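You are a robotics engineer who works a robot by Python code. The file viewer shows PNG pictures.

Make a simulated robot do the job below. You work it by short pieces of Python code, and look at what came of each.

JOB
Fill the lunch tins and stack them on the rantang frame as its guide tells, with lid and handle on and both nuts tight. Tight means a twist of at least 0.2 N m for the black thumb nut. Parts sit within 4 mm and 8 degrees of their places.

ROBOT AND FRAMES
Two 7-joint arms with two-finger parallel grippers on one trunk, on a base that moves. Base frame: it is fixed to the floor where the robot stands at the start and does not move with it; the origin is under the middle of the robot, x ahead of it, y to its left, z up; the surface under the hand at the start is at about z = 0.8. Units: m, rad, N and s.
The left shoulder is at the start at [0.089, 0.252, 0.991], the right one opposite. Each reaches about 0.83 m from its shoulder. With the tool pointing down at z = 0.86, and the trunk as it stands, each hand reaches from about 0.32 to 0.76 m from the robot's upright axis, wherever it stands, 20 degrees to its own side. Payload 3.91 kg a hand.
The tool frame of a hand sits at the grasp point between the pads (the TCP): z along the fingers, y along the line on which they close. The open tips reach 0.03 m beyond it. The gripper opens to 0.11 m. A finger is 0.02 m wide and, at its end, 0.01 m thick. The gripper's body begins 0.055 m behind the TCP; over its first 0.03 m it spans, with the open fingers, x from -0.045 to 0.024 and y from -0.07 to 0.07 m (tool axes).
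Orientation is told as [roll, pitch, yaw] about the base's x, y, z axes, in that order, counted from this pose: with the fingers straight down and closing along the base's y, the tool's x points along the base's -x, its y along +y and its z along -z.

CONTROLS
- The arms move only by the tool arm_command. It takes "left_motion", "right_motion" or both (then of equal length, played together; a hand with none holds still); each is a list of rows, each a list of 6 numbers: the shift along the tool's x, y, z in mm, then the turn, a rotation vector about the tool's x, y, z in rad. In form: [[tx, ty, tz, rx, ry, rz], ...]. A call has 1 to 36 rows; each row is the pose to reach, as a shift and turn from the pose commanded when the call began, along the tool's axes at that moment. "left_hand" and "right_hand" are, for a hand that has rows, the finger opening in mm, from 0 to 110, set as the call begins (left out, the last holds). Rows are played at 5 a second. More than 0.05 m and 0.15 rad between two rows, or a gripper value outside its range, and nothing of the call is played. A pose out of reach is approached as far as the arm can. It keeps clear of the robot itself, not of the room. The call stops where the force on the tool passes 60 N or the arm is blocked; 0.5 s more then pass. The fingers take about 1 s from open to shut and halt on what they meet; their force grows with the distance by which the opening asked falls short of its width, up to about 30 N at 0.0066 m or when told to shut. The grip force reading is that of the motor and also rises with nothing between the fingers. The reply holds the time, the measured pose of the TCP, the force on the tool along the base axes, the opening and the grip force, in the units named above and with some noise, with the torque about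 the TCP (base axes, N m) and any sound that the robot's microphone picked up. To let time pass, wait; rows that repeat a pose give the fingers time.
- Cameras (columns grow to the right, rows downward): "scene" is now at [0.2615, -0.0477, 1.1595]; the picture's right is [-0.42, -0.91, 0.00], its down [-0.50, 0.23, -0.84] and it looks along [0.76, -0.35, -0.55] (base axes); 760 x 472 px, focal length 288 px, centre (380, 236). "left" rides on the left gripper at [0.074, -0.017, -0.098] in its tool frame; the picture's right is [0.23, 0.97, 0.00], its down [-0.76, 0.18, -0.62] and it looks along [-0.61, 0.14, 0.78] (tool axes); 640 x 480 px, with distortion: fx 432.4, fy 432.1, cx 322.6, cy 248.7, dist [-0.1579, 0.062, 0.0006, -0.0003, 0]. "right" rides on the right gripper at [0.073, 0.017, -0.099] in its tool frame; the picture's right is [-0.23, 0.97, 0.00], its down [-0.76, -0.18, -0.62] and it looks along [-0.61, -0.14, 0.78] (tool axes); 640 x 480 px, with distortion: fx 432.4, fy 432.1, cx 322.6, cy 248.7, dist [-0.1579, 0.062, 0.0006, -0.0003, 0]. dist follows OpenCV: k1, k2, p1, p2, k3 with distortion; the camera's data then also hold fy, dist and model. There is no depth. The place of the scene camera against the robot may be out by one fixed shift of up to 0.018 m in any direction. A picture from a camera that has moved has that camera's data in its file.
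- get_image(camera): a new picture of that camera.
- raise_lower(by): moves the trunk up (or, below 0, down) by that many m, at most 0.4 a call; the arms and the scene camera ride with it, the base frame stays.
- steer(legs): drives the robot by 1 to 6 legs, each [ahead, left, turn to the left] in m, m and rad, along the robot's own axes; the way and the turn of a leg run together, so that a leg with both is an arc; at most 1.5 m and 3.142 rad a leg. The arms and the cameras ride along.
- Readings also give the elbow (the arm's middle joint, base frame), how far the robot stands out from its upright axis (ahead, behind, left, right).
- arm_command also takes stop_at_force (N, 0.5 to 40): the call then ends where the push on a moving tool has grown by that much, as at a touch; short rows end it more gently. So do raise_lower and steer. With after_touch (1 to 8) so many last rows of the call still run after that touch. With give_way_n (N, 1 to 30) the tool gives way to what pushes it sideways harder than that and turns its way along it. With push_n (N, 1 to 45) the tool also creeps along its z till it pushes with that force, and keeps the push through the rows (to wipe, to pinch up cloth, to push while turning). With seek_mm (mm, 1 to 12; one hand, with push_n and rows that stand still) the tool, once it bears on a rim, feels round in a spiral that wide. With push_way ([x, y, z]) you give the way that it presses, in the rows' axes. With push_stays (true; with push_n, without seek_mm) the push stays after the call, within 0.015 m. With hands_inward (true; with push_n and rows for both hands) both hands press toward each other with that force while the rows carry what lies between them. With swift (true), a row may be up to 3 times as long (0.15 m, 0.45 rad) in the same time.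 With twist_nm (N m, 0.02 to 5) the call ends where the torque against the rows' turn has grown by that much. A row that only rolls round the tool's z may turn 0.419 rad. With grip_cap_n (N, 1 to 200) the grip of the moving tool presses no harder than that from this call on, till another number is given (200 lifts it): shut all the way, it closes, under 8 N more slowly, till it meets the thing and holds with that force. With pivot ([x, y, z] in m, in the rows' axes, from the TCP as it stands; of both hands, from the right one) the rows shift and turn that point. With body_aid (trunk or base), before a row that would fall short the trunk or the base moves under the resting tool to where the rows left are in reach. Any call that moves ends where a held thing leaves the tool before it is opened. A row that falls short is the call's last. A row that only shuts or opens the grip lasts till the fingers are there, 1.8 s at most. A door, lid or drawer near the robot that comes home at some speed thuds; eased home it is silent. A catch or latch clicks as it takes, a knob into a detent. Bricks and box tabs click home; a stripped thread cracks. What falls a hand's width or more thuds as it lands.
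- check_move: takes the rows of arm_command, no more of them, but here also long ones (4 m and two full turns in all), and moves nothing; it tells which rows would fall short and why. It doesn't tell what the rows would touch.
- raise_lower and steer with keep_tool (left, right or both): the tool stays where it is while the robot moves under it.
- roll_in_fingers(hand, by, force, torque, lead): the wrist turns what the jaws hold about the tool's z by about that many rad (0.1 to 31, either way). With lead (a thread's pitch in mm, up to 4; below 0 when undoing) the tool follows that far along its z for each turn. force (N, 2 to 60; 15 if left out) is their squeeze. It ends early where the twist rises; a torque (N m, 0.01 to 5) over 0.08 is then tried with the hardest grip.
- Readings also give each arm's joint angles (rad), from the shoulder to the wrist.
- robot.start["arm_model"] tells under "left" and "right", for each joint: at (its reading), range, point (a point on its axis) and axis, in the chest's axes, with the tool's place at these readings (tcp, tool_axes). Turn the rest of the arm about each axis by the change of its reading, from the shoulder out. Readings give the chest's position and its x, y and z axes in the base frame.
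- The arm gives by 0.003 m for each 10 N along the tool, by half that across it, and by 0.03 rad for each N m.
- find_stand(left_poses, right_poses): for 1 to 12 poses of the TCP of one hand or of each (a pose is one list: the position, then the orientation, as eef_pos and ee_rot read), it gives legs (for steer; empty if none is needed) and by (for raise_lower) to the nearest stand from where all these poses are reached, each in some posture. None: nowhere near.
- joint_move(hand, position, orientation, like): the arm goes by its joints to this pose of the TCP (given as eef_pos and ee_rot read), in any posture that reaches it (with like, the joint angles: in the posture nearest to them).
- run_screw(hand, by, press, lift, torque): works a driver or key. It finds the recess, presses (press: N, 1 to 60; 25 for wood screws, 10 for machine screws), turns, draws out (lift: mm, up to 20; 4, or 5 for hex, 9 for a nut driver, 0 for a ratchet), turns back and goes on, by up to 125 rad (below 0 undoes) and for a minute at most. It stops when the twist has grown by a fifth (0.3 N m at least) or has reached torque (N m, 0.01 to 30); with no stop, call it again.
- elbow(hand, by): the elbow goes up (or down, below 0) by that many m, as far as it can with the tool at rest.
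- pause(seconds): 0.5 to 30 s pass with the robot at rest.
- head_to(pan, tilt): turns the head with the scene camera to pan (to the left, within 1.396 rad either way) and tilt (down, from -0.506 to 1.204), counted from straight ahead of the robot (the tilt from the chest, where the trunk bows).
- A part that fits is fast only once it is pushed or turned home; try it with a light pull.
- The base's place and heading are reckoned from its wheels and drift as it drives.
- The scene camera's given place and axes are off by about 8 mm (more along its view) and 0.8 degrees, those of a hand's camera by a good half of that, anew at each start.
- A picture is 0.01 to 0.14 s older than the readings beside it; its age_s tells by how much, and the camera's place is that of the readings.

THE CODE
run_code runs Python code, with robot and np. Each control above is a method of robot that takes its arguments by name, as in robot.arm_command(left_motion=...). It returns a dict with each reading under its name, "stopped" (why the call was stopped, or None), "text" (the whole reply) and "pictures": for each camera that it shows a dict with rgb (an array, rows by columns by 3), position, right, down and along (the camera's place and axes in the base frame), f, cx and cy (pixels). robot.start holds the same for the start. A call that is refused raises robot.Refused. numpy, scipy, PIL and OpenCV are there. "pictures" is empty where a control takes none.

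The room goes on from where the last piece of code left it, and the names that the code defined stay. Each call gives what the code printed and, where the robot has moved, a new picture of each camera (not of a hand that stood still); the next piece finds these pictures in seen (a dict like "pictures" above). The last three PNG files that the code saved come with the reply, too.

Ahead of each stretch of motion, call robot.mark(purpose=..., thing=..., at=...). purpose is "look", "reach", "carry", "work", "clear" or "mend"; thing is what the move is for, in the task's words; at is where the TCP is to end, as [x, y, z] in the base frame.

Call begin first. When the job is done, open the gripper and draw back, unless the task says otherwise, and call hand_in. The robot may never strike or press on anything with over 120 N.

Request:
begin()

```text
The code runs in /workdir/runs/start0.
time: 0.0
left_eef_pos: [0.5383, 0.1043, 1.0866]
left_ee_rot: [0.001, 0.0, 0.002]
left_force: [0.5, 0.0, 0.4]
left_ft_torque: [-0.02, -0.01, -0.01]
left_grip_width: 0.1101
left_finger_force: 0.1
left_joint angles: [2.649, 0.319, -1.367, 1.264, 1.902, -2.011, 1.065]
left_elbow: [0.3798, 0.3276, 1.1395]
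right_eef_pos: [0.4015, -0.2936, 1.0754]
right_ee_rot: [0.0, 0.0, 0.0]
right_force: [-0.3, -0.8, -0.6]
right_ft_torque: [-0.02, 0.0, 0.02]
right_grip_width: 0.1101
right_finger_force: 0.2
right_joint angles: [0.443, 2.34, 0.677, 1.913, 2.41, -1.62, 0.712]
right_elbow: [0.1621, -0.4801, 1.2287]
trunk travel left (down, up): [-0.25, 0.264]
robot x, y, heading: [-0.0002, 0.0052, -0.001]
stands out: [0.588, 0.321, 0.403, 0.559]
chest position: [0.0734, -0.0005, 1.0028]
chest axes: [[0.8068, 0.0, -0.5908], [0.0, 1.0, 0.0], [0.5908, 0.0, 0.8068]]
head pan, tilt: [-0.436, 0.578]
at 0 s; pictures: scene, right, left
```

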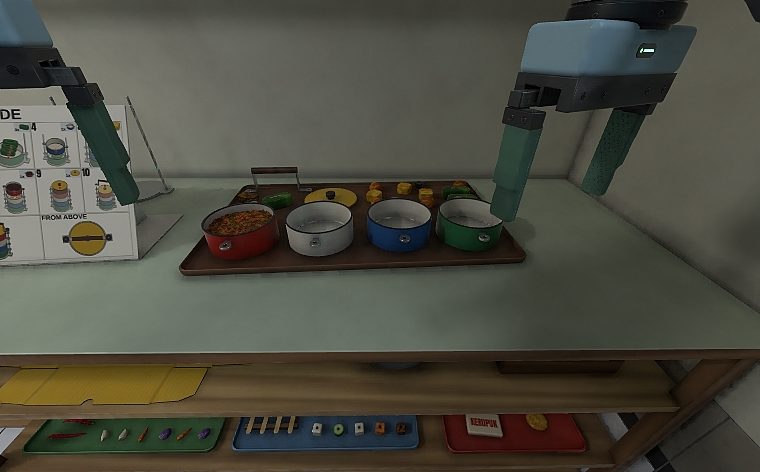

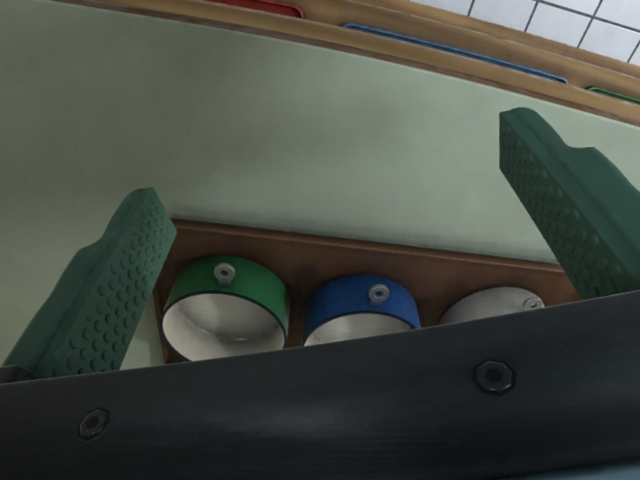

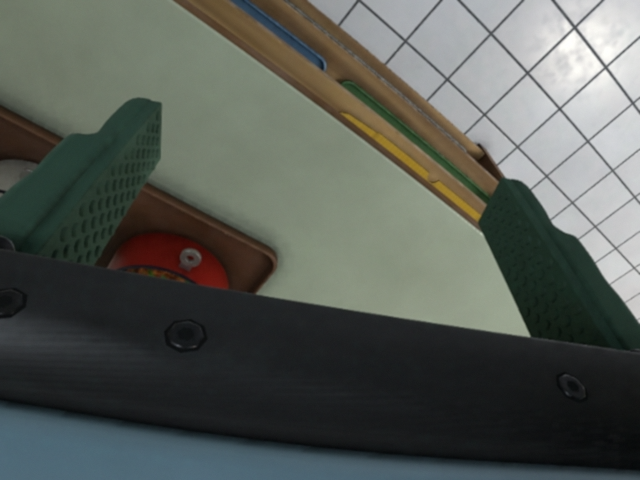

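```python
from PIL import Image
import cv2, json
print(robot.start.keys())
p=robot.start['pictures']
for k,v in p.items():
    print(k,{a:b for a,b in v.items() if a!='rgb'})
def save(img,name,crop=None,s=3):
    if crop is not None:
        x0,y0,x1,y1=crop; img=img[y0:y1,x0:x1]
    img=cv2.resize(img,None,fx=s,fy=s,interpolation=cv2.INTER_CUBIC)
    Image.fromarray(img).save(name)
save(p['scene']['rgb'],'a.png',(170,150,540,290),4)
save(p['scene']['rgb'],'b.png',(0,80,200,280),5)
print(robot.start['arm_model'])
print([m for m in dir(robot) if not m.startswith('_')])
```

```text
dict_keys(['stopped', 'text', 'time', 'left_eef_pos', 'left_ee_rot', 'left_force', 'left_ft_torque', 'left_grip_width', 'left_finger_force', 'left_joint angles', 'left_elbow', 'right_eef_pos', 'right_ee_rot', 'right_force', 'right_ft_torque', 'right_grip_width', 'right_finger_force', 'right_joint angles', 'right_elbow', 'trunk travel left (down, up)', 'robot x, y, heading', 'stands out', 'chest position', 'chest axes', 'head pan, tilt', 'pictures', 'arm_model'])
scene {'position': array([ 0.2615, -0.0477,  1.1595]), 'right': array([-0.4224, -0.9064,  0.    ]), 'down': array([-0.4953,  0.2309, -0.8375]), 'along': array([ 0.7591, -0.3538, -0.5465]), 'f': 288.3, 'cx': 380.0, 'cy': 236.0, 'age_s': 0.114}
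right {'position': array([ 0.3301, -0.2775,  1.1744]), 'right': array([ 2.269e-01,  9.740e-01, -3.000e-04]), 'down': array([ 0.7617, -0.1772,  0.6231]), 'along': array([ 0.6068, -0.1416, -0.7821]), 'f': 432.4, 'cx': 322.6, 'cy': 248.7, 'fy': 432.1, 'dist': array([-0.1579,  0.062 ,  0.0006, -0.0003,  0.    ]), 'model': 'radial', 'age_s': 0.103}
left {'position': array([0.4653, 0.0863, 1.1853]), 'right': array([-0.2282,  0.9736,  0.0012]), 'down': array([0.7624, 0.178 , 0.6222]), 'along': array([ 0.6056,  0.143 , -0.7828]), 'f': 432.4, 'cx': 322.6, 'cy': 248.7, 'fy': 432.1, 'dist': array([-0.1579,  0.062 ,  0.0006, -0.0003,  0.    ]), 'model': 'radial', 'age_s': 0.116}
{'left': {'at': [2.64958, 0.31974, -1.36607, 1.26362, 1.90293, -2.0101, 1.06483], 'range': [[-1.15192, 2.96706], [-0.40143, 2.56563], [-2.56563, 2.56563], [0.03491, 2.51327], [-2.86234, 2.86234], [-2.00713, 2.00713], [-3.00197, 3.00197]], 'point': [[0.02, 0.182, 0.0], [0.02, 0.252, 0.0], [0.0648, 0.2834, 0.0835], [0.1682, 0.3287, 0.2895], [0.1915, 0.2684, 0.3694], [0.2131, 0.1032, 0.4953], [0.2456, 0.1032, 0.451]], 'axis': [[0.0, -1.0, 0.0], [-0.8814, 0.0, 0.4724], [-0.4485, -0.3143, -0.8367], [0.8932, -0.193, -0.4062], [-0.1034, 0.7909, -0.6031], [-0.7051, -0.486, -0.5165], [-0.591, 0.0002, 0.8067]], 'slides': [False, False, False, False, False, False, False], 'tcp': [0.3254, 0.1031, 0.3421], 'tool_axes': [[-0.8067, -0.0015, -0.591], [-0.0011, 1.0, -0.001], [0.591, -0.0002, -0.8067]]}, 'right': {'at': [0.44349, 2.34066, 0.67754, 1.91323, 2.4103, -1.62001, 0.7114], 'range': [[-1.15192, 2.96706], [-0.40143, 2.56563], [-2.56563, 2.56563], [0.03491, 2.51327], [-2.86234, 2.86234], [-2.00713, 2.00713], [-3.00197, 3.00197]], 'point': [[0.02, -0.182, 0.0], [0.02, -0.252, 0.0], [-0.0098, -0.3237, 0.0628], [-0.0641,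 -0.4778, 0.2315], [-0.0103, -0.4296, 0.3045], [0.1111, -0.2934, 0.4062], [0.1436, -0.2934, 0.3618]], 'axis': [[0.0, -1.0, 0.0], [-0.9032, 0.0, -0.4292], [-0.2987, -0.718, 0.6287], [-0.8063, 0.5423, 0.2362], [0.5812, 0.6522, 0.4867], [0.5267, -0.7574, 0.3859], [0.591, 0.0, -0.8067]], 'slides': [False, False, False, False, False, False, False], 'tcp': [0.2234, -0.2934, 0.2529], 'tool_axes': [[-0.8067, 0.0, -0.591], [0.0, 1.0, 0.0], [0.591, 0.0, -0.8067]]}}
['Refused', 'start']
at 0 s; pictures: a.png, b.png
```

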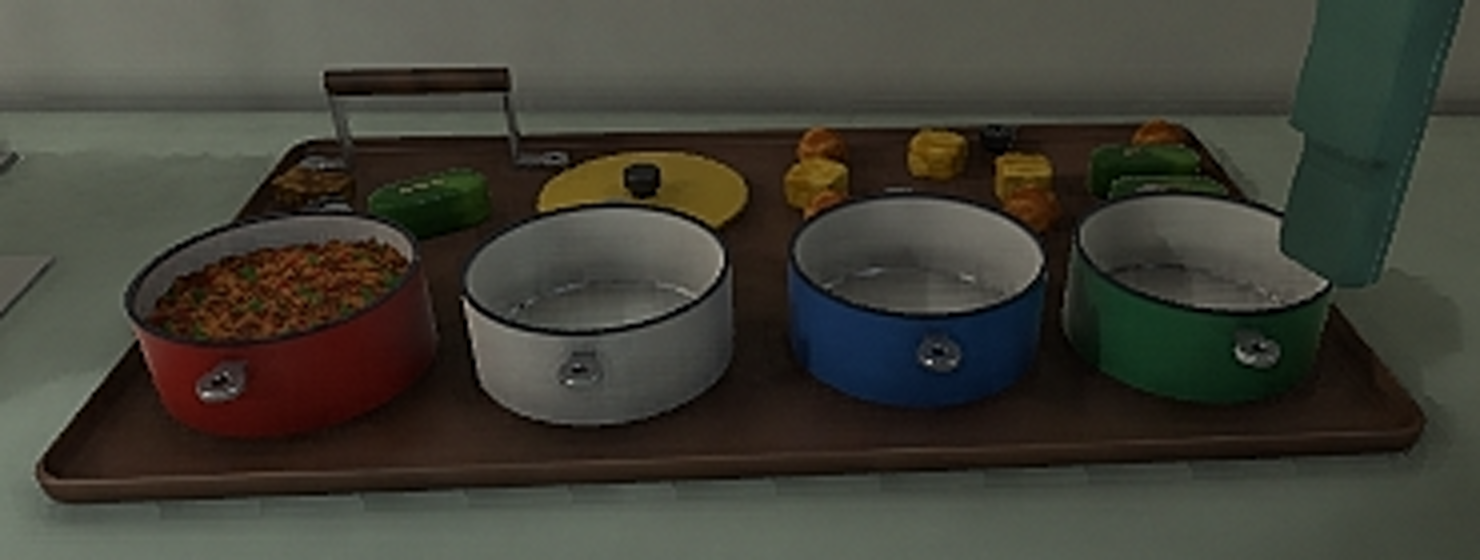

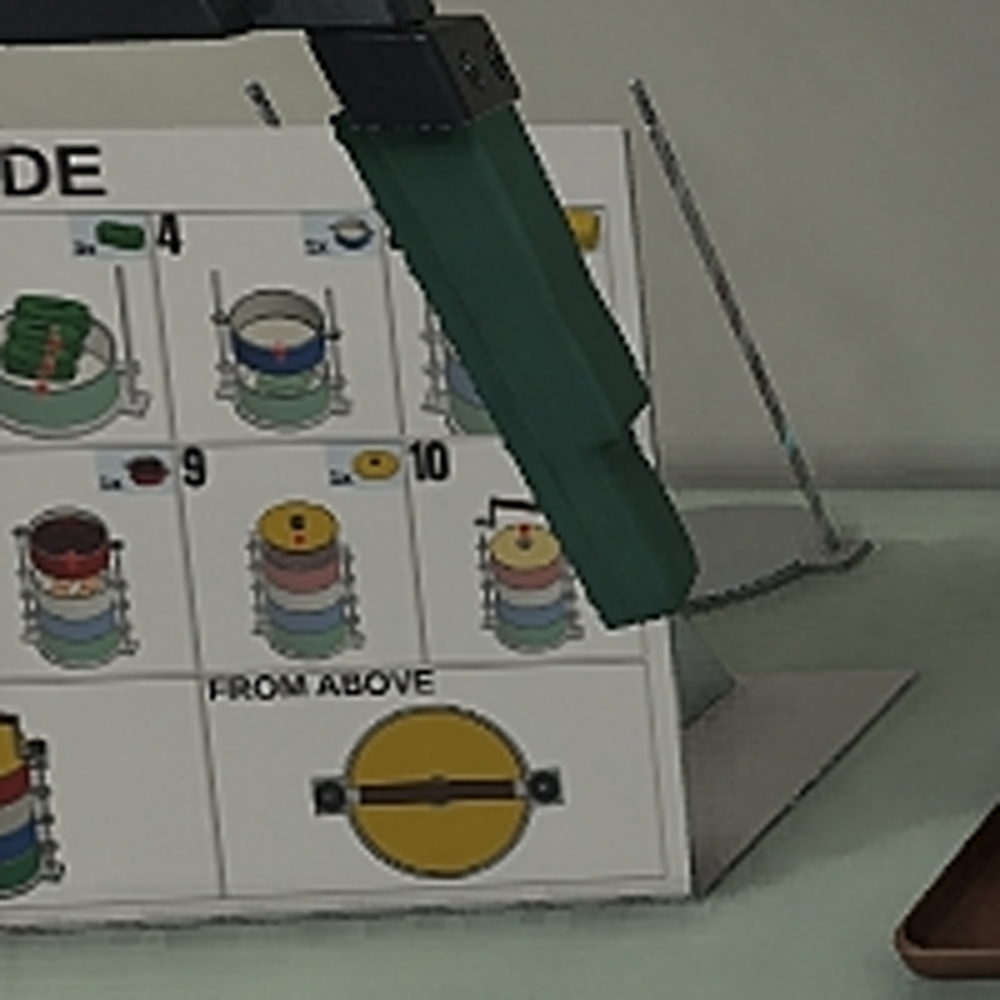

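```python
robot.mark(purpose="look", thing="guide", at=[0.5383,0.1043,1.0866])
r=robot.head_to(pan=0.35,tilt=0.55)
print(r['text'])
g=robot.get_image(camera='scene')
print(g.keys())
```

```text
time: 1.5
left_eef_pos: [0.5383, 0.1043, 1.0866]
left_ee_rot: [0.001, 0.0, 0.002]
left_force: [-0.4, -0.2, -0.1]
left_ft_torque: [0.0, 0.0, 0.0]
left_grip_width: 0.1101
left_finger_force: 0.1
left_joint angles: [2.649, 0.319, -1.367, 1.264, 1.902, -2.011, 1.065]
left_elbow: [0.3798, 0.3276, 1.1395]
right_eef_pos: [0.4015, -0.2936, 1.0754]
right_ee_rot: [0.0, 0.0, 0.0]
right_force: [0.3, 0.9, -0.2]
right_ft_torque: [0.04, -0.01, -0.03]
right_grip_width: 0.1101
right_finger_force: 0.0
right_joint angles: [0.443, 2.34, 0.677, 1.913, 2.41, -1.62, 0.712]
right_elbow: [0.1621, -0.4801, 1.2287]
trunk travel left (down, up): [-0.25, 0.264]
robot x, y, heading: [-0.0002, 0.0052, -0.001]
stands out: [0.588, 0.321, 0.403, 0.559]
chest position: [0.0734, -0.0005, 1.0028]
chest axes: [[0.8068, 0.0, -0.5908], [0.0, 1.0, 0.0], [0.5908, 0.0, 0.8068]]
head pan, tilt: [0.353, 0.55]
dict_keys(['stopped', 'text', 'taken', 'pictures'])
at 2 s; pictures: scene
```

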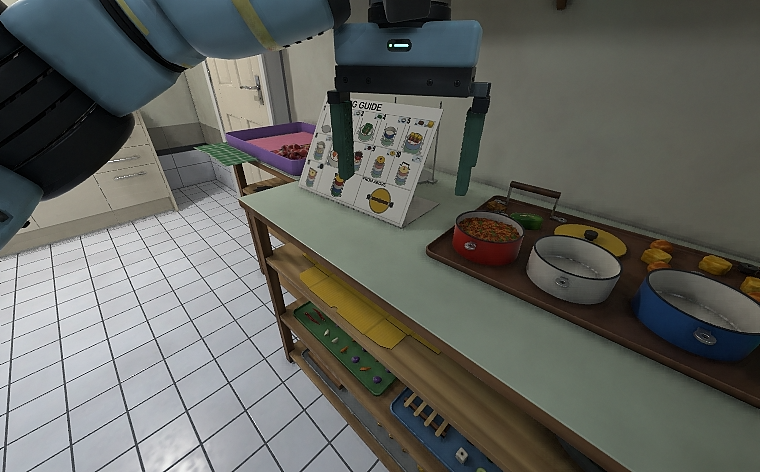

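```python
S0=robot.start['pictures']['scene']; S1=seen['scene']
print({a:b for a,b in S1.items() if a!='rgb'})
def ray(c,u,v):
    if 'dist' in c and c['dist'] is not None:
        K=np.array([[c['f'],0,c['cx']],[0,c.get('fy',c['f']),c['cy']],[0,0,1]])
        xy=cv2.undistortPointsIter(np.array([[[u,v]]],float),K,np.array(c['dist'],float),None,None,(3,100,1e-9))[0,0]
    else:
        xy=np.array([(u-c['cx'])/c['f'],(v-c['cy'])/c['f']])
    d=np.array(c['along'])+xy[0]*np.array(c['right'])+xy[1]*np.array(c['down'])
    return np.array(c['position'],float),d/np.linalg.norm(d)
def onz(c,u,v,z):
    o,d=ray(c,u,v); return o+d*(z-o[2])/d[2]
def proj(c,P):
    P=np.atleast_2d(np.array(P,float))-np.array(c['position'])
    X=np.stack([P@c['right'],P@c['down'],P@c['along']],1)
    x=X[:,0]/X[:,2]; y=X[:,1]/X[:,2]
    if 'dist' in c and c['dist'] is not None:
        k1,k2,p1,p2,k3=c['dist']; r2=x*x+y*y; f=1+k1*r2+k2*r2*r2+k3*r2**3
        x,y=x*f+2*p1*x*y+p2*(r2+2*x*x), y*f+p1*(r2+2*y*y)+2*p2*x*y
    return np.stack([c['f']*x+c['cx'],c.get('fy',c['f'])*y+c['cy']],1)
def tri(obs):
    A=np.zeros((3,3));b=np.zeros(3)
    for c,u,v in obs:
        o,d=ray(c,u,v); M=np.eye(3)-np.outer(d,d); A+=M;b+=M@o
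    P=np.linalg.solve(A,b)
    return P,[np.round(proj(c,P)[0]-[u,v],1) for c,u,v in obs]
np.set_printoptions(precision=4,suppress=True,linewidth=150)
R0=robot.start['pictures']['right']; L0=robot.start['pictures']['left']
print('green ear',tri([(S0,484,237.5),(R0,224,272)]))
print('blue ear',tri([(S0,404.7,238),(R0,378,293)]))
print('white ear',tri([(S0,315,243),(R0,531,303)]))
print('red ear',tri([(S0,224.5,246),(L0,190,258),(S1,470,246)]))
print('tray corner',tri([(S0,526,258),(R0,168,222)]))
for n,u,v in [('edge l',0,353),('edge r',750,349),('back r',567,179),('back l',180,178),('trayfl',180,272),('trayfr',526,260),('guide fr',138,259),('guide fl0',0,265),('guide foot back',183,215),('rod base',167,190)]:
    print(n,onz(S0,u,v,0.8))
for n,u,v in [('guide fl',298,187),('guide fr',402,228),('table corner',239,199),('rod base',434,181)]:
    print(n,onz(S1,u,v,0.8))
save(S1['rgb'],'a.png',(280,80,480,240),6)
```

```text
{'position': array([0.2662, 0.0394, 1.1627]), 'right': array([ 0.3449, -0.9386,  0.    ]), 'down': array([-0.4908, -0.1803, -0.8524]), 'along': array([ 0.8001,  0.294 , -0.5228]), 'f': 288.3, 'cx': 380.0, 'cy': 236.0, 'age_s': 0.096}
green ear (array([ 0.6095, -0.4476,  0.8339]), [array([2.5, 2.4]), array([3.3, 5.4])])
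blue ear (array([ 0.6652, -0.2922,  0.844 ]), [array([1.3, 2. ]), array([2. , 3.9])])
white ear (array([ 0.7136, -0.1262,  0.8511]), [array([1. , 1.7]), array([1.6, 2.9])])
red ear (array([0.7498, 0.0277, 0.8672]), [array([-1.7,  1.6]), array([ 6.2, -0.4]), array([ 5.2, -1.1])])
tray corner (array([ 0.5366, -0.4844,  0.824 ]), [array([1.5, 1.1]), array([1.8, 2.7])])
edge l [0.7137 0.3314 0.8   ]
edge r [ 0.2709 -0.634   0.8   ]
back r [ 0.8118 -0.9796  0.8   ]
back l [1.3569 0.1696 0.8   ]
trayfl [0.8083 0.1201 0.8   ]
trayfr [ 0.5555 -0.5107  0.8   ]
guide fr [0.8911 0.2017 0.8   ]
guide fl0 [0.9831 0.4448 0.8   ]
guide foot back [1.064  0.1365 0.8   ]
rod base [1.263  0.1953 0.8   ]
guide fl [1.02   0.6072 0.8   ]
guide fr [0.8766 0.2046 0.8   ]
table corner [0.8754 0.7204 0.8   ]
rod base [1.2312 0.1931 0.8   ]
at 2 s; pictures: a.png
```

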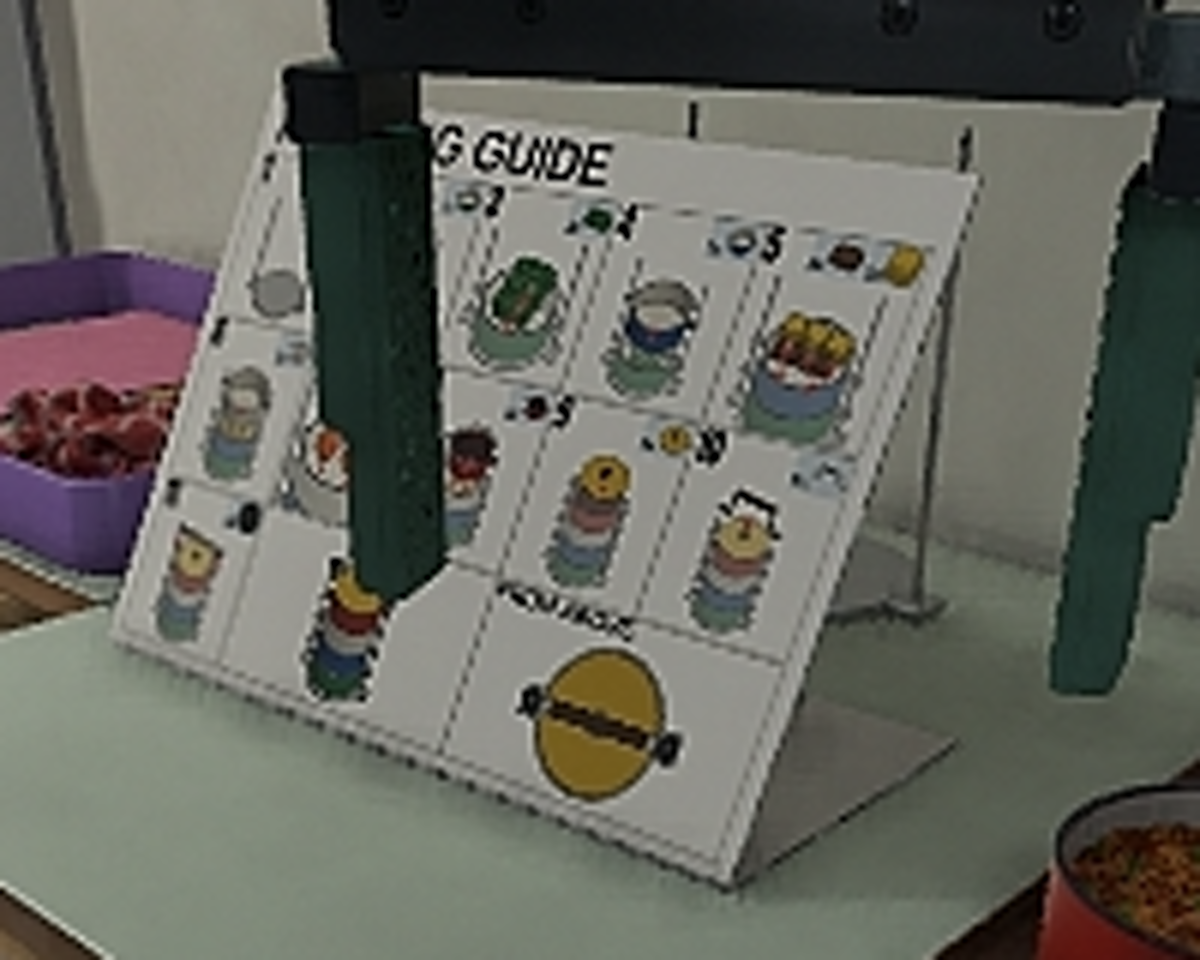

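```python
th=np.radians(-24.6); U=np.array([np.cos(th),np.sin(th),0]); V=np.array([-np.sin(th),np.cos(th),0])
def T(P): return np.array([P@U,P@V,P[2]])
for n,a,b in [('rod r top',(127,96.3),(441.2,101.3)),('rod l top',(50.5,97),(395.5,97)),('rod r base',(167,189.5),(433.3,181)),('guide fr',(138,259),(402,227.8)),('guide tr',(125.5,105.5),(442.8,109.3)),('foot',(183.5,214.5),(439.5,203.5)),('red ear',(224.5,246),(470.5,246)),('lid knob',(330.5,194),(591,233)),('white ear',(315,243),(562,284)),('blue ear',(404.7,238),(706,338))]:
    P,e=tri([(S0,*a),(S1,*b)]); print(n,P,T(P),e)
save(S1['rgb'],'a.png',(420,160,760,380),4)
save(S1['rgb'],'b.png',(130,60,340,300),4)
```

```text
rod r top [1.3483 0.2145 1.0442] [1.1366 0.7563 1.0442] [array([0.4, 1.5]), array([ 0.3, -1.2])]
rod l top [1.4263 0.402  1.0435] [1.1295 0.9593 1.0435] [array([0.6, 1.5]), array([ 0.2, -1.1])]
rod r base [1.2877 0.2028 0.7856] [1.0864 0.7204 0.7856] [array([0.2, 2.3]), array([ 0.7, -1.8])]
guide fr [0.9261 0.2169 0.7757] [0.7517 0.5827 0.7757] [array([0.2, 1.8]), array([ 0.5, -1.4])]
guide tr [1.1377 0.1737 1.0478] [0.9621 0.6315 1.0478] [array([0.5, 1.7]), array([ 0.3, -1.4])]
foot [1.1355 0.152  0.7658] [0.9692 0.6109 0.7658] [array([0.2, 1.1]), array([ 0.3, -1. ])]
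red ear [0.8143 0.0347 0.8272] [0.726  0.3705 0.8272] [array([0.2, 1.8]), array([ 0.6, -1.6])]
lid knob [ 1.0454 -0.2487  0.7877] [1.0541 0.2091 0.7877] [array([0.1, 1.1]), array([ 0.5, -1.3])]
white ear [ 0.7522 -0.1311  0.8235] [0.7385 0.1939 0.8235] [array([0.2, 2.4]), array([ 1. , -2.6])]
blue ear [ 0.6834 -0.3005  0.8301] [0.7464 0.0113 0.8301] [array([0.2, 2.2]), array([ 1.3, -3. ])]
at 2 s; pictures: a.png, b.png
```

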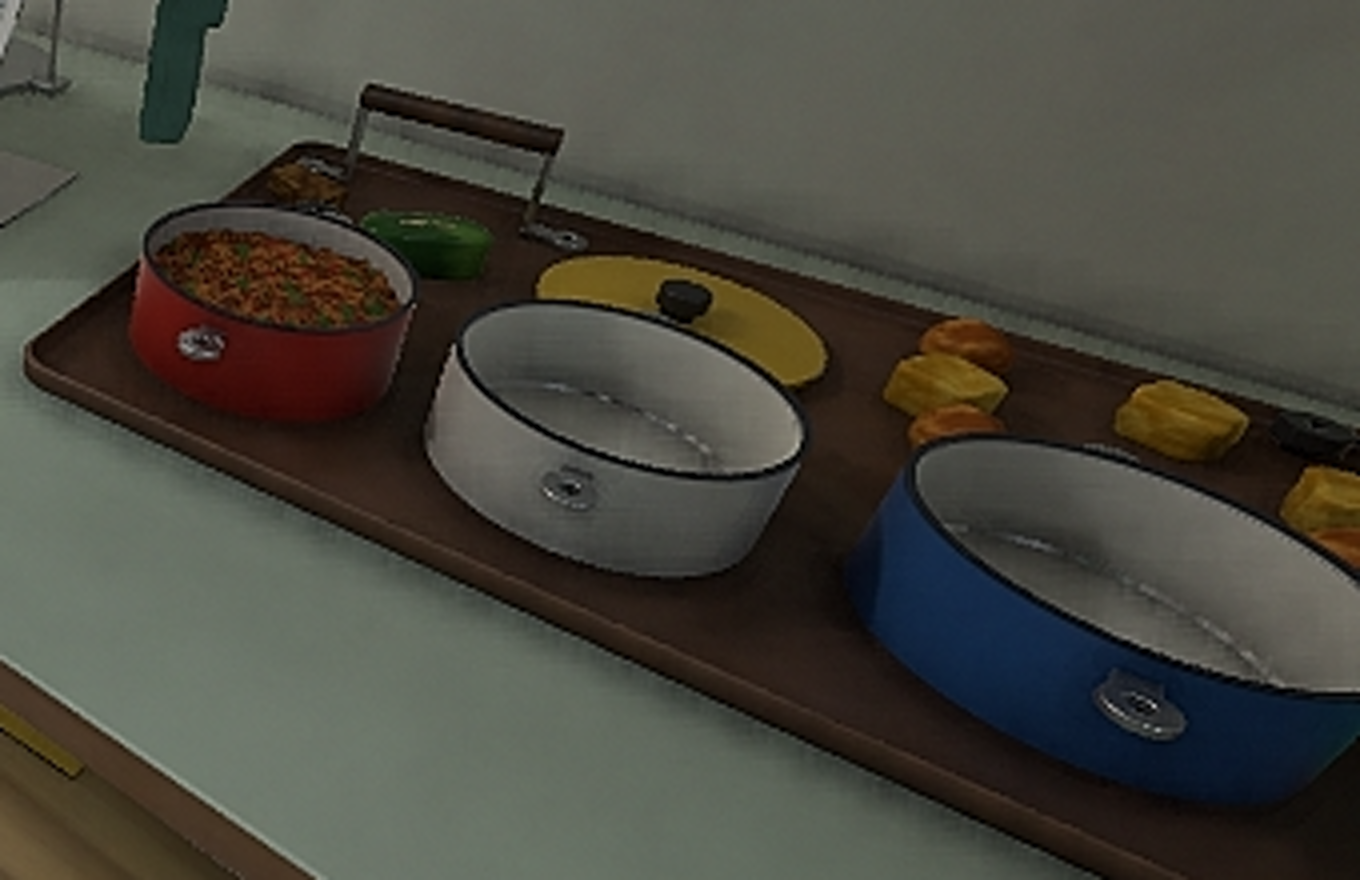

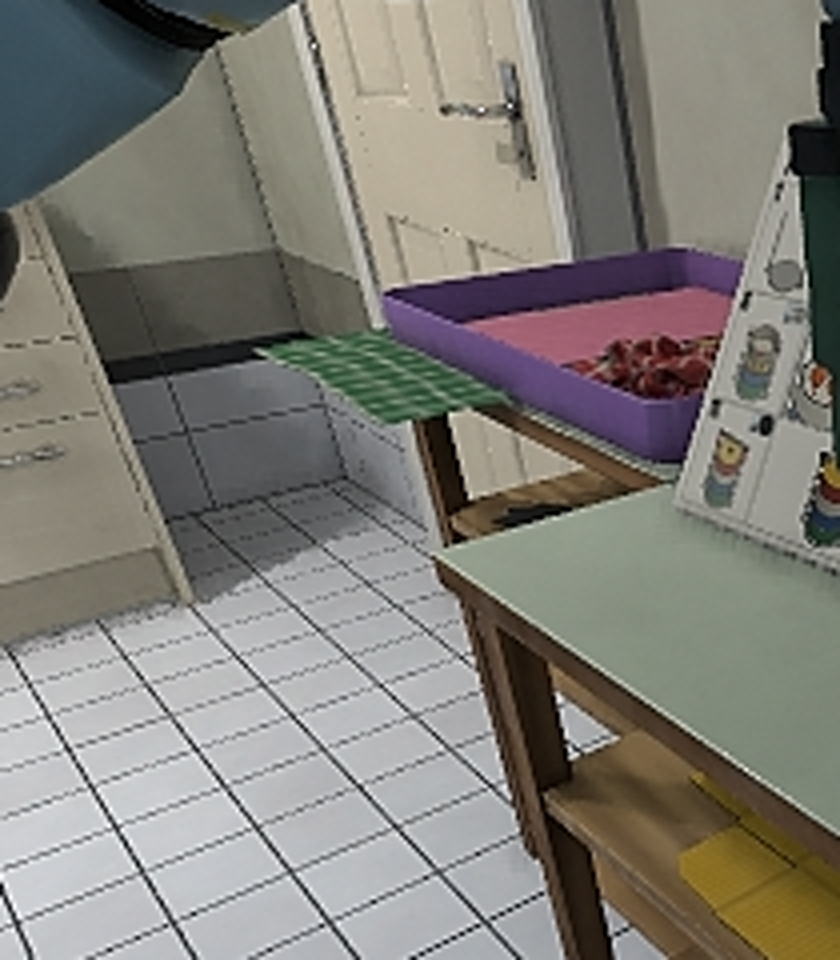

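```python
def B(u,v,z): return u*U+v*V+np.array([0,0,z])
for (u,v,z) in [(1.05,0.79,1.15),(1.05,0.79,0.86),(1.05,0.7,1.0),(1.0,0.0,0.82),(0.8,0.2,0.86),(0.6,0.45,1.15)]:
  for hand in ['left','right']:
    P=B(u,v,z)
    try:
        r=robot.find_stand(**{hand+'_poses':[[*P,0,0,th]]})
        print((u,v,z),hand,r['text'])
    except Exception as e: print(e)
```

```text
(1.05, 0.79, 1.15) left legs: [[0.525, 0.6, 0.0], [0.0, 0.0, -1.571]]
by: 0.2
(1.05, 0.79, 1.15) right legs: [[0.525, 0.6, 0.0], [0.0, 0.0, 1.047]]
by: 0.2
(1.05, 0.79, 0.86) left legs: [[0.525, 0.6, 0.0], [0.0, 0.0, -1.571]]
by: 0.0
(1.05, 0.79, 0.86) right legs: [[0.525, 0.6, 0.0], [0.0, 0.0, 0.524]]
by: 0.0
(1.05, 0.7, 1.0) left legs: [[0.45, 0.45, 0.0], [0.0, 0.0, -1.571]]
by: 0.1
(1.05, 0.7, 1.0) right legs: [[0.525, 0.6, 0.0], [0.0, 0.0, 0.524]]
by: 0.1
(1.0, 0.0, 0.82) left legs: [[0.15, -0.225, 0.0], [0.0, 0.0, -1.571]]
by: 0.0
(1.0, 0.0, 0.82) right legs: [[0.225, 0.0, 0.0], [0.0, 0.0, 0.524]]
by: 0.0
(0.8, 0.2, 0.86) left legs: [[0.15, -0.15, 0.0], [0.0, 0.0, -0.524]]
by: 0.0
(0.8, 0.2, 0.86) right legs: [[0.225, 0.0, 0.0]]
by: 0.0
(0.6, 0.45, 1.15) left legs: [[0.225, 0.0, 0.0]]
by: 0.1
(0.6, 0.45, 1.15) right legs: [[0.3, 0.15, 0.0]]
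by: 0.1
at 2 s; pictures: scene
```

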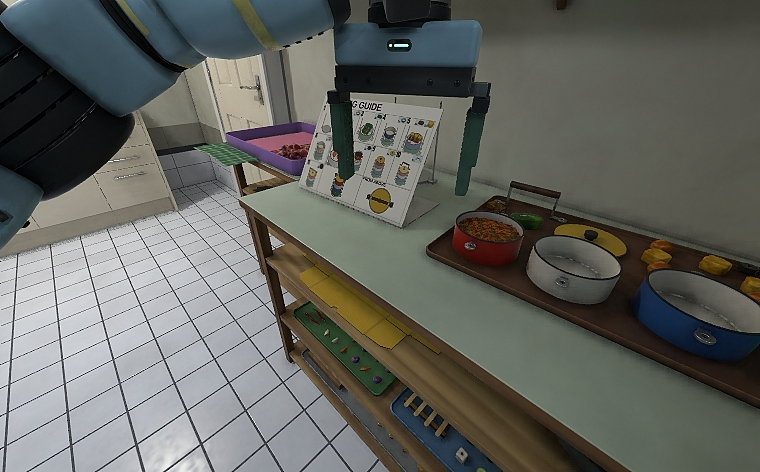

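```python
PICS={'S0':S0,'S1':S1,'R0':R0,'L0':L0}
STATE={'S0':robot.start,'R0':robot.start,'L0':robot.start}
last=dict(robot.start)
def upd(r):
    global last
    last.update({k:v for k,v in r.items() if k not in('pictures',)})
    return r
def brief(r,h='right'):
    print('stopped:',r['stopped'],'| t',r['time'],'| pos',r[h+'_eef_pos'],'rot',r[h+'_ee_rot'],'F',r[h+'_force'],'M',r[h+'_ft_torque'],'w',r[h+'_grip_width'],'ff',r[h+'_finger_force'],'| q',r[h+'_joint angles'],'elbow',r[h+'_elbow'])
def leg_to(x,y,h):
    x0,y0,h0=last['robot x, y, heading']
    dh=h-h0; d=np.array([x-x0,y-y0]); a=h0+dh/2
    s=np.sinc(dh/2/np.pi)
    return [float((d[0]*np.cos(a)+d[1]*np.sin(a))/s),float((-d[0]*np.sin(a)+d[1]*np.cos(a))/s),float(dh)]
def snap(name,cam):
    g=robot.get_image(camera=cam); PICS[name]=g['pictures'][cam]; STATE[name]=dict(last); return PICS[name]
HEAD=th+np.radians(60)
robot.mark(purpose="reach", thing="rantang frame", at=[*B(1.06,0.70,1.03)])
r=upd(robot.head_to(pan=-0.95,tilt=0.55))
P=B(0.13,0.33,0); lg=leg_to(P[0],P[1],HEAD); print(P,lg)
r=upd(robot.steer(legs=[lg])); print(r['text'])
c=snap('S2','scene')
```

```text
[0.2556 0.2459 0.    ] [0.32189184273825094, 0.1541788987675878, 0.6188465552059925]
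time: 6.0
left_eef_pos: [0.6305, 0.6398, 1.0859]
left_ee_rot: [0.0, 0.0, 0.625]
left_force: [-0.2, 0.6, 0.4]
left_ft_torque: [0.01, -0.04, -0.03]
left_grip_width: 0.1101
left_finger_force: 0.1
left_joint angles: [2.649, 0.319, -1.367, 1.264, 1.902, -2.011, 1.065]
left_elbow: [0.3734, 0.7316, 1.1379]
right_eef_pos: [0.7522, 0.2409, 1.0741]
right_ee_rot: [0.0, 0.0, 0.622]
right_force: [-0.5, -0.6, 0.1]
right_ft_torque: [0.01, -0.02, -0.01]
right_grip_width: 0.1101
right_finger_force: 0.1
right_joint angles: [0.443, 2.34, 0.677, 1.913, 2.41, -1.62, 0.712]
right_elbow: [0.6589, -0.0538, 1.2257]
trunk travel left (down, up): [-0.25, 0.264]
robot x, y, heading: [0.2559, 0.2428, 0.62]
stands out: [0.589, 0.321, 0.403, 0.559]
chest position: [0.3125, 0.2857, 1.0027]
chest axes: [[0.6557, 0.4699, -0.591], [-0.5826, 0.8127, -0.0002], [0.4802, 0.3444, 0.8067]]
head pan, tilt: [-0.948, 0.552]
at 6 s; pictures: scene, right, left
```

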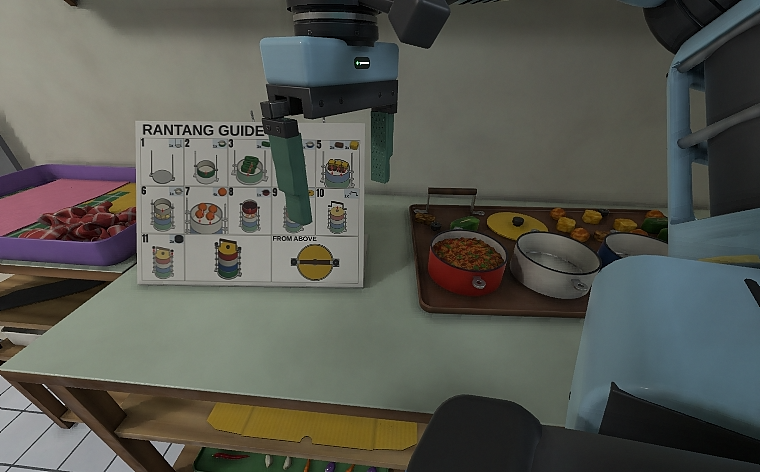

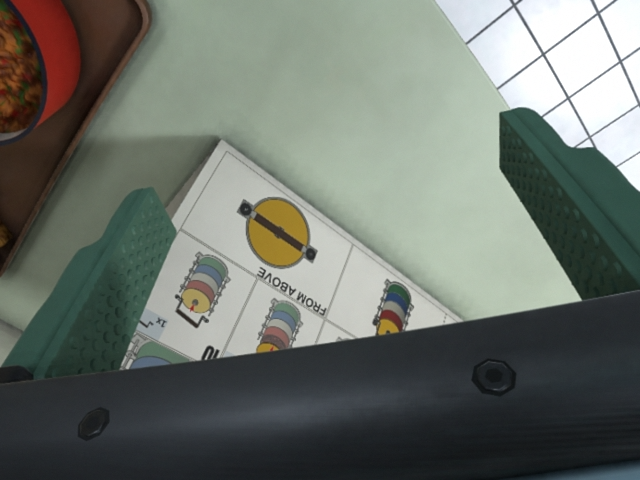

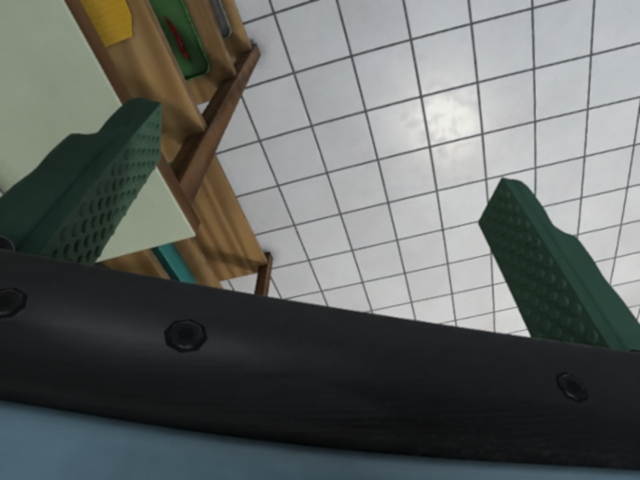

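```python
PICS['R2']=seen['right'];PICS['L2']=seen['left'];STATE['R2']=dict(last);STATE['L2']=dict(last)
def avg(cam,n=6):
    ims=[robot.get_image(camera=cam)['pictures'][cam] for i in range(n)]
    c=dict(ims[0]); c['rgb']=np.clip(np.mean([i['rgb'].astype(float) for i in ims],0)+.5,0,255).astype(np.uint8); return c
PICS['S2']=avg('scene'); PICS['R2']=avg('right')
save(PICS['S2']['rgb'],'a.png',(130,105,375,295),6)
save(PICS['S2']['rgb'],'b.png',(400,170,680,325),5)
save(np.ascontiguousarray(PICS['R2']['rgb'][::-1,::-1]),'c.png',(160,90,540,360),4)
```

```text
at 6 s; pictures: a.png, b.png, c.png
```

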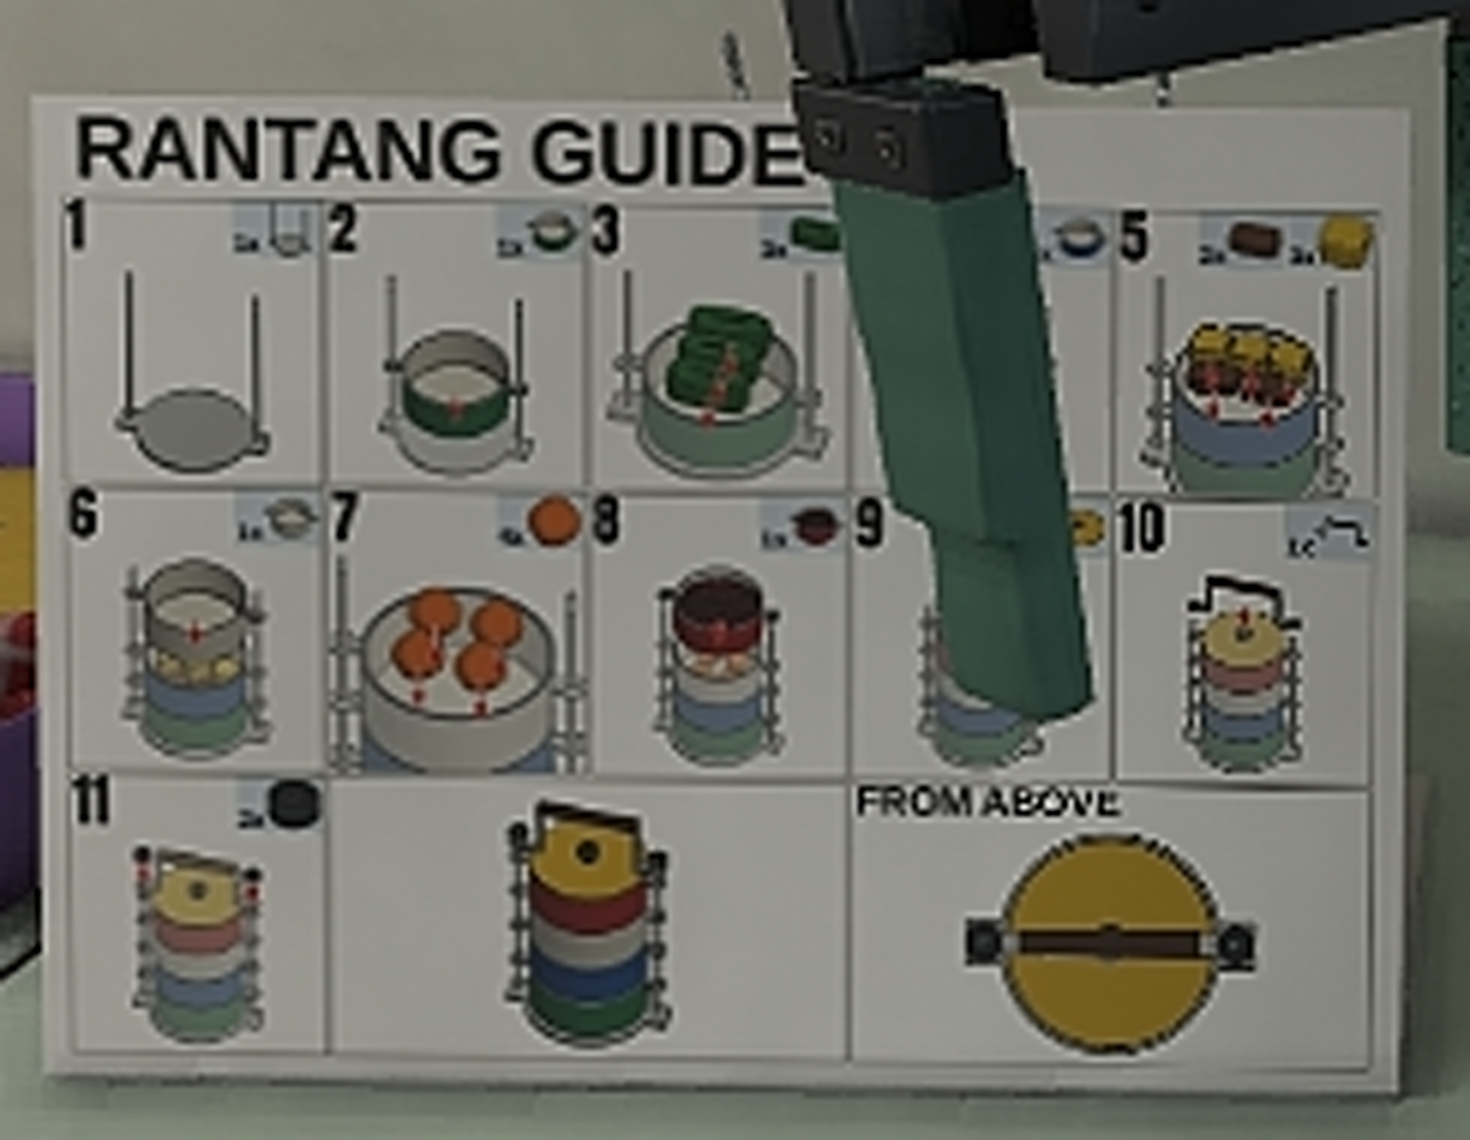

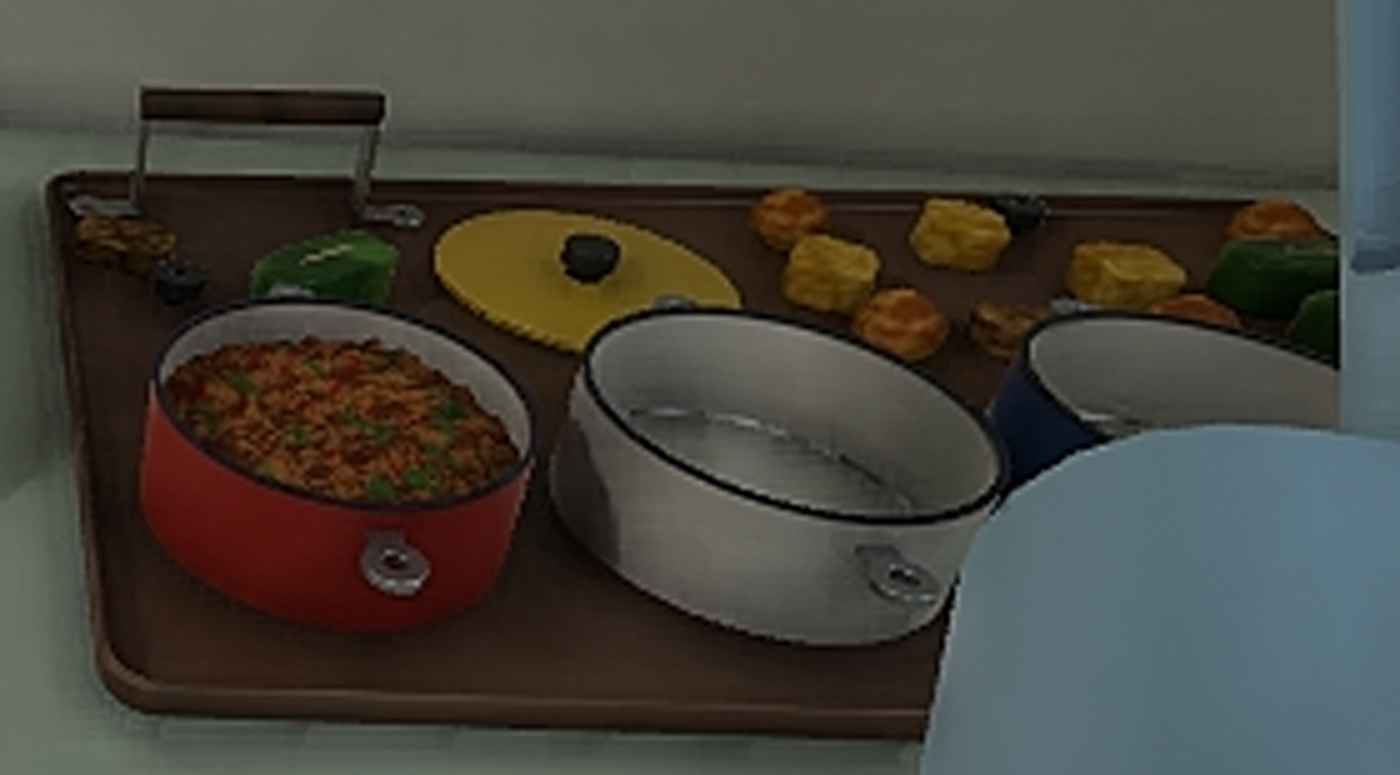

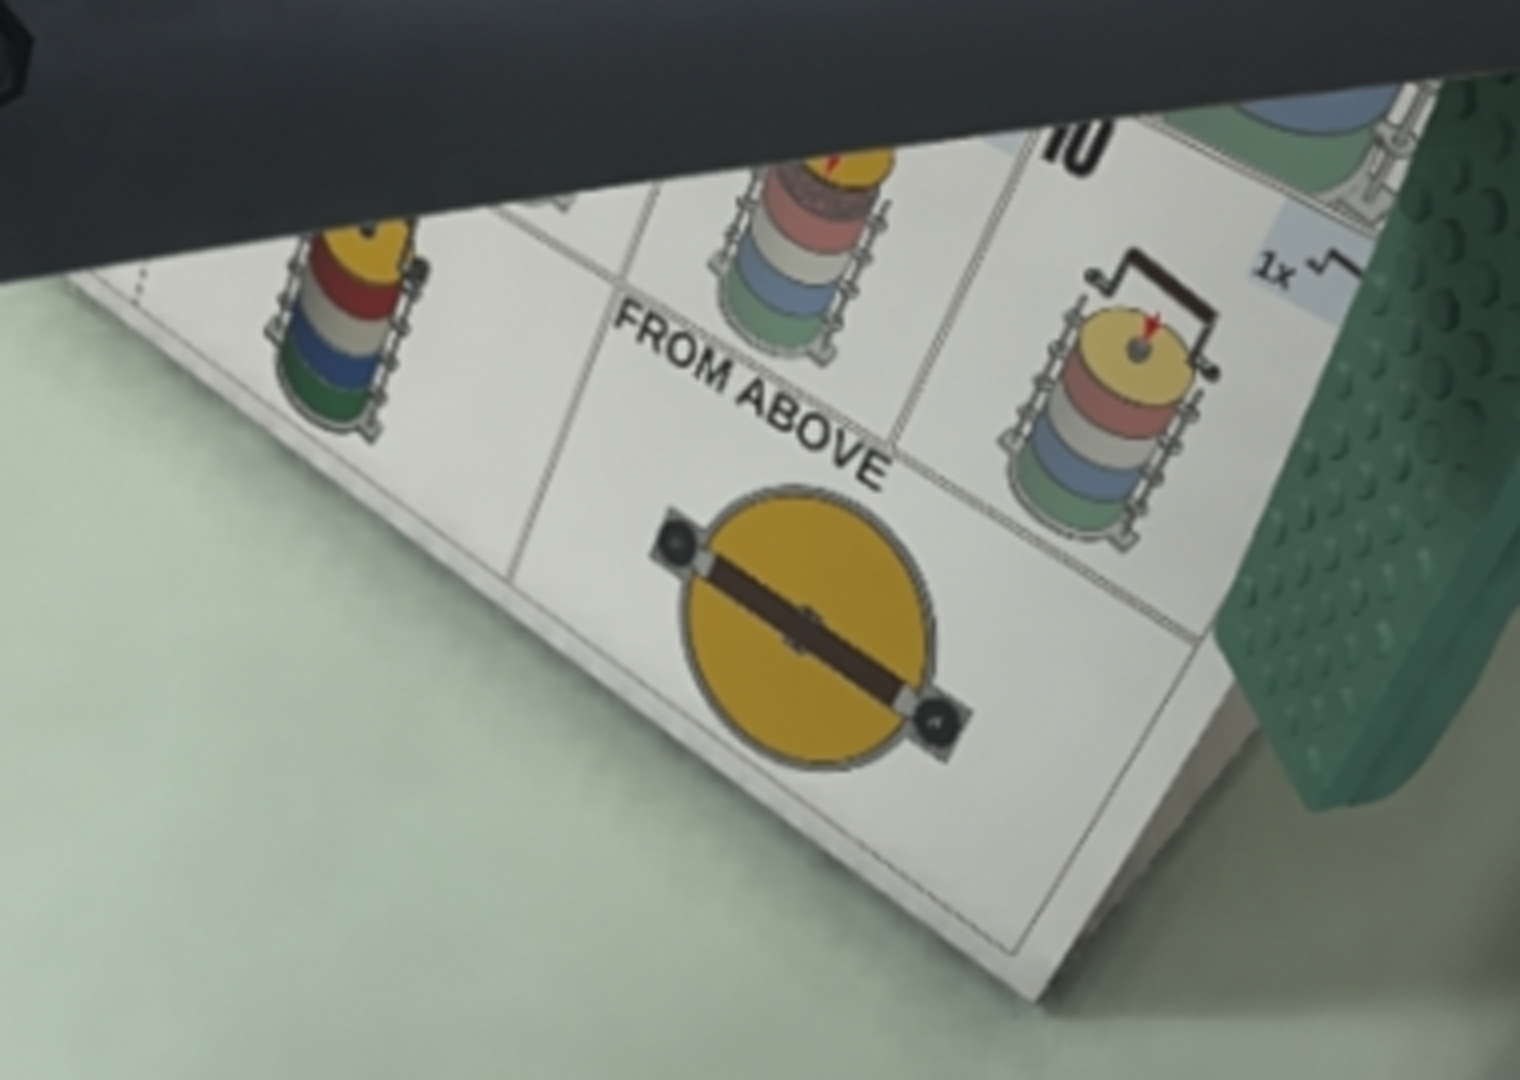

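```python
S2=PICS['S2'];R2=PICS['R2'];L2=PICS['L2']
def grid(c,crop,s,name=None,step=10,gain=1.0,pts=None):
    img=c['rgb'] if isinstance(c,dict) else c
    x0,y0,x1,y1=crop
    im=cv2.resize(img[y0:y1,x0:x1],None,fx=s,fy=s,interpolation=cv2.INTER_CUBIC)
    im=np.clip(im.astype(float)*gain,0,255).astype(np.uint8).copy()
    for x in range((x0//step+1)*step,x1,step):
        X=int((x-x0+.5)*s); cv2.line(im,(X,0),(X,8),(255,255,0),1); cv2.putText(im,str(x),(X-12,20),0,0.38,(255,255,0),1)
    for y in range((y0//step+1)*step,y1,step):
        Y=int((y-y0+.5)*s); cv2.line(im,(0,Y),(8,Y),(255,255,0),1); cv2.putText(im,str(y),(10,Y+4),0,0.38,(255,255,0),1)
    if pts is not None:
        for p in pts:
            cv2.circle(im,(int(round((p[0]-x0+.5)*s*4)),int(round((p[1]-y0+.5)*s*4))),6,(255,0,255),-1,cv2.LINE_AA,2)
    if name: Image.fromarray(im).save(name)
    return im
def px(X,Y,crop,s): return (crop[0]+(X+.5)/s-.5, crop[1]+(Y+.5)/s-.5)
OBS={}
def ob(pt,pic,u,v): OBS.setdefault(pt,{})[pic]=(u,v)
cA=(170,150); cB=(0,80)
for n,X,Y in [('red_ear',220,384),('white_ear',578,371),('blue_ear',938,352),('green_ear',1256,349),('knob',642,171),('hl',326,80),('hr',510,79),('hhole_r',549,157)]: ob(n,'S0',*px(X,Y,cA,4))
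for n,X,Y in [('rod_r_top',635,80),('rod_l_top',253,85),('g_tr',626,126),('g_br',692,897),('g_foot',918,674),('rod_r_base',838,550),('fa_c',437,790)]: ob(n,'S0',*px(X,Y,cB,5))
for n,X,Y in [('rod_r_top',967,128),('rod_l_top',693,101),('g_tr',978,175),('g_br',730,884),('g_foot',958,741),('rod_r_base',918,606),('g_bl',110,637),('fa_c',599,724)]: ob(n,'S1',*px(X,Y,(280,80),6))
for n,X,Y in [('red_ear',201,343),('white_ear',570,489),('blue_ear',1141,707),('knob',685,290),('hl',364,96),('hr',561,140),('hhole_r',570,239)]: ob(n,'S1',*px(X,Y,(420,160),4))
for n,X,Y in [('rod_l_top',729,33),('g_tr',1411,106),('g_br',1398,1093),('g_bl',45,1074),('g_tl',32,95),('fa_c',1110,942)]: ob(n,'S2',*px(X,Y,(130,105),6))
for n,X,Y in [('red_ear',394,562),('white_ear',901,576),('knob',590,249),('hl',141,104),('hr',385,108),('hhole_r',405,212)]: ob(n,'S2',*px(X,Y,(400,170),5))
for n,X,Y in [('g_br',1035,1001),('fa_c',804,629)]:
    a=px(X,Y,(160,90),4); ob(n,'R2',639-a[0],479-a[1])
ob('green_ear','R0',224,271.5);ob('blue_ear','R0',378,293);ob('white_ear','R0',531,303);ob('red_ear','L0',190,258)
for n,o in OBS.items():
    if len(o)>1:
        P,e=tri([(PICS[k],*uv) for k,uv in o.items()]); print(n,T(P),dict(zip(o,e)))
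```

```text
red_ear [0.6936 0.3491 0.8507] {'S0': array([0.2, 2. ]), 'S1': array([ 4.5, -0.4]), 'S2': array([3.5, 2.7]), 'L0': array([9.5, 8.4])}
white_ear [0.71   0.1893 0.8449] {'S0': array([-0.6,  2.4]), 'S1': array([ 2.7, -1. ]), 'S2': array([-0. ,  2.7]), 'R0': array([1.1, 4.9])}
blue_ear [0.7338 0.0137 0.8369] {'S0': array([0.2, 3.2]), 'S1': array([ 2.7, -0.4]), 'R0': array([1.6, 4.3])}
green_ear [ 0.7392 -0.1525  0.8355] {'S0': array([2.8, 2.8]), 'R0': array([3.8, 6.1])}
knob [0.9885 0.2012 0.8213] {'S0': array([-1.1,  1.8]), 'S1': array([ 2.8, -1.4]), 'S2': array([-0.3,  0. ])}
hl [1.0385 0.4255 0.8677] {'S0': array([-0.9,  2.1]), 'S1': array([ 2.1, -1.8]), 'S2': array([-0.3,  0.2])}
hr [1.0465 0.2991 0.8676] {'S0': array([-1.2,  1.2]), 'S1': array([ 2.6, -1.1]), 'S2': array([-0.4,  0.3])}
hhole_r [1.0472 0.2775 0.8064] {'S0': array([-0.3,  1.5]), 'S1': array([ 1.7, -2.1]), 'S2': array([-0.2,  0.7])}
rod_r_top [1.1495 0.7668 1.0439] {'S0': array([0.4, 1.7]), 'S1': array([ 0.3, -1.3])}
rod_l_top [1.0242 0.8584 1.0589] {'S0': array([-2.4,  1.3]), 'S1': array([ 2. , -0.9]), 'S2': array([-0.6,  0.2])}
g_tr [0.8669 0.5622 1.0644] {'S0': array([-2.9,  1.6]), 'S1': array([ 3. , -1.3]), 'S2': array([-0.6,  0.4])}
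g_br [0.7084 0.5412 0.8113] {'S0': array([-2.2,  1. ]), 'S1': array([ 3., -1.]), 'S2': array([3.9, 1.8]), 'R2': array([9.1, 5.8])}
g_foot [0.9738 0.615  0.764 ] {'S0': array([0.2, 1. ]), 'S1': array([ 0.3, -0.8])}
rod_r_base [1.1239 0.7492 0.7691] {'S0': array([0.2, 2. ]), 'S1': array([ 0.6, -1.6])}
fa_c [0.7228 0.6309 0.8504] {'S0': array([-2.2,  1.9]), 'S1': array([ 3. , -1.2]), 'S2': array([3. , 1.6]), 'R2': array([7.8, 4.7])}
g_bl [0.665  0.95   0.8179] {'S1': array([ 1.1, -1. ]), 'S2': array([-1.7,  2.5])}
at 6 s; pictures: none, as the robot has not moved
```

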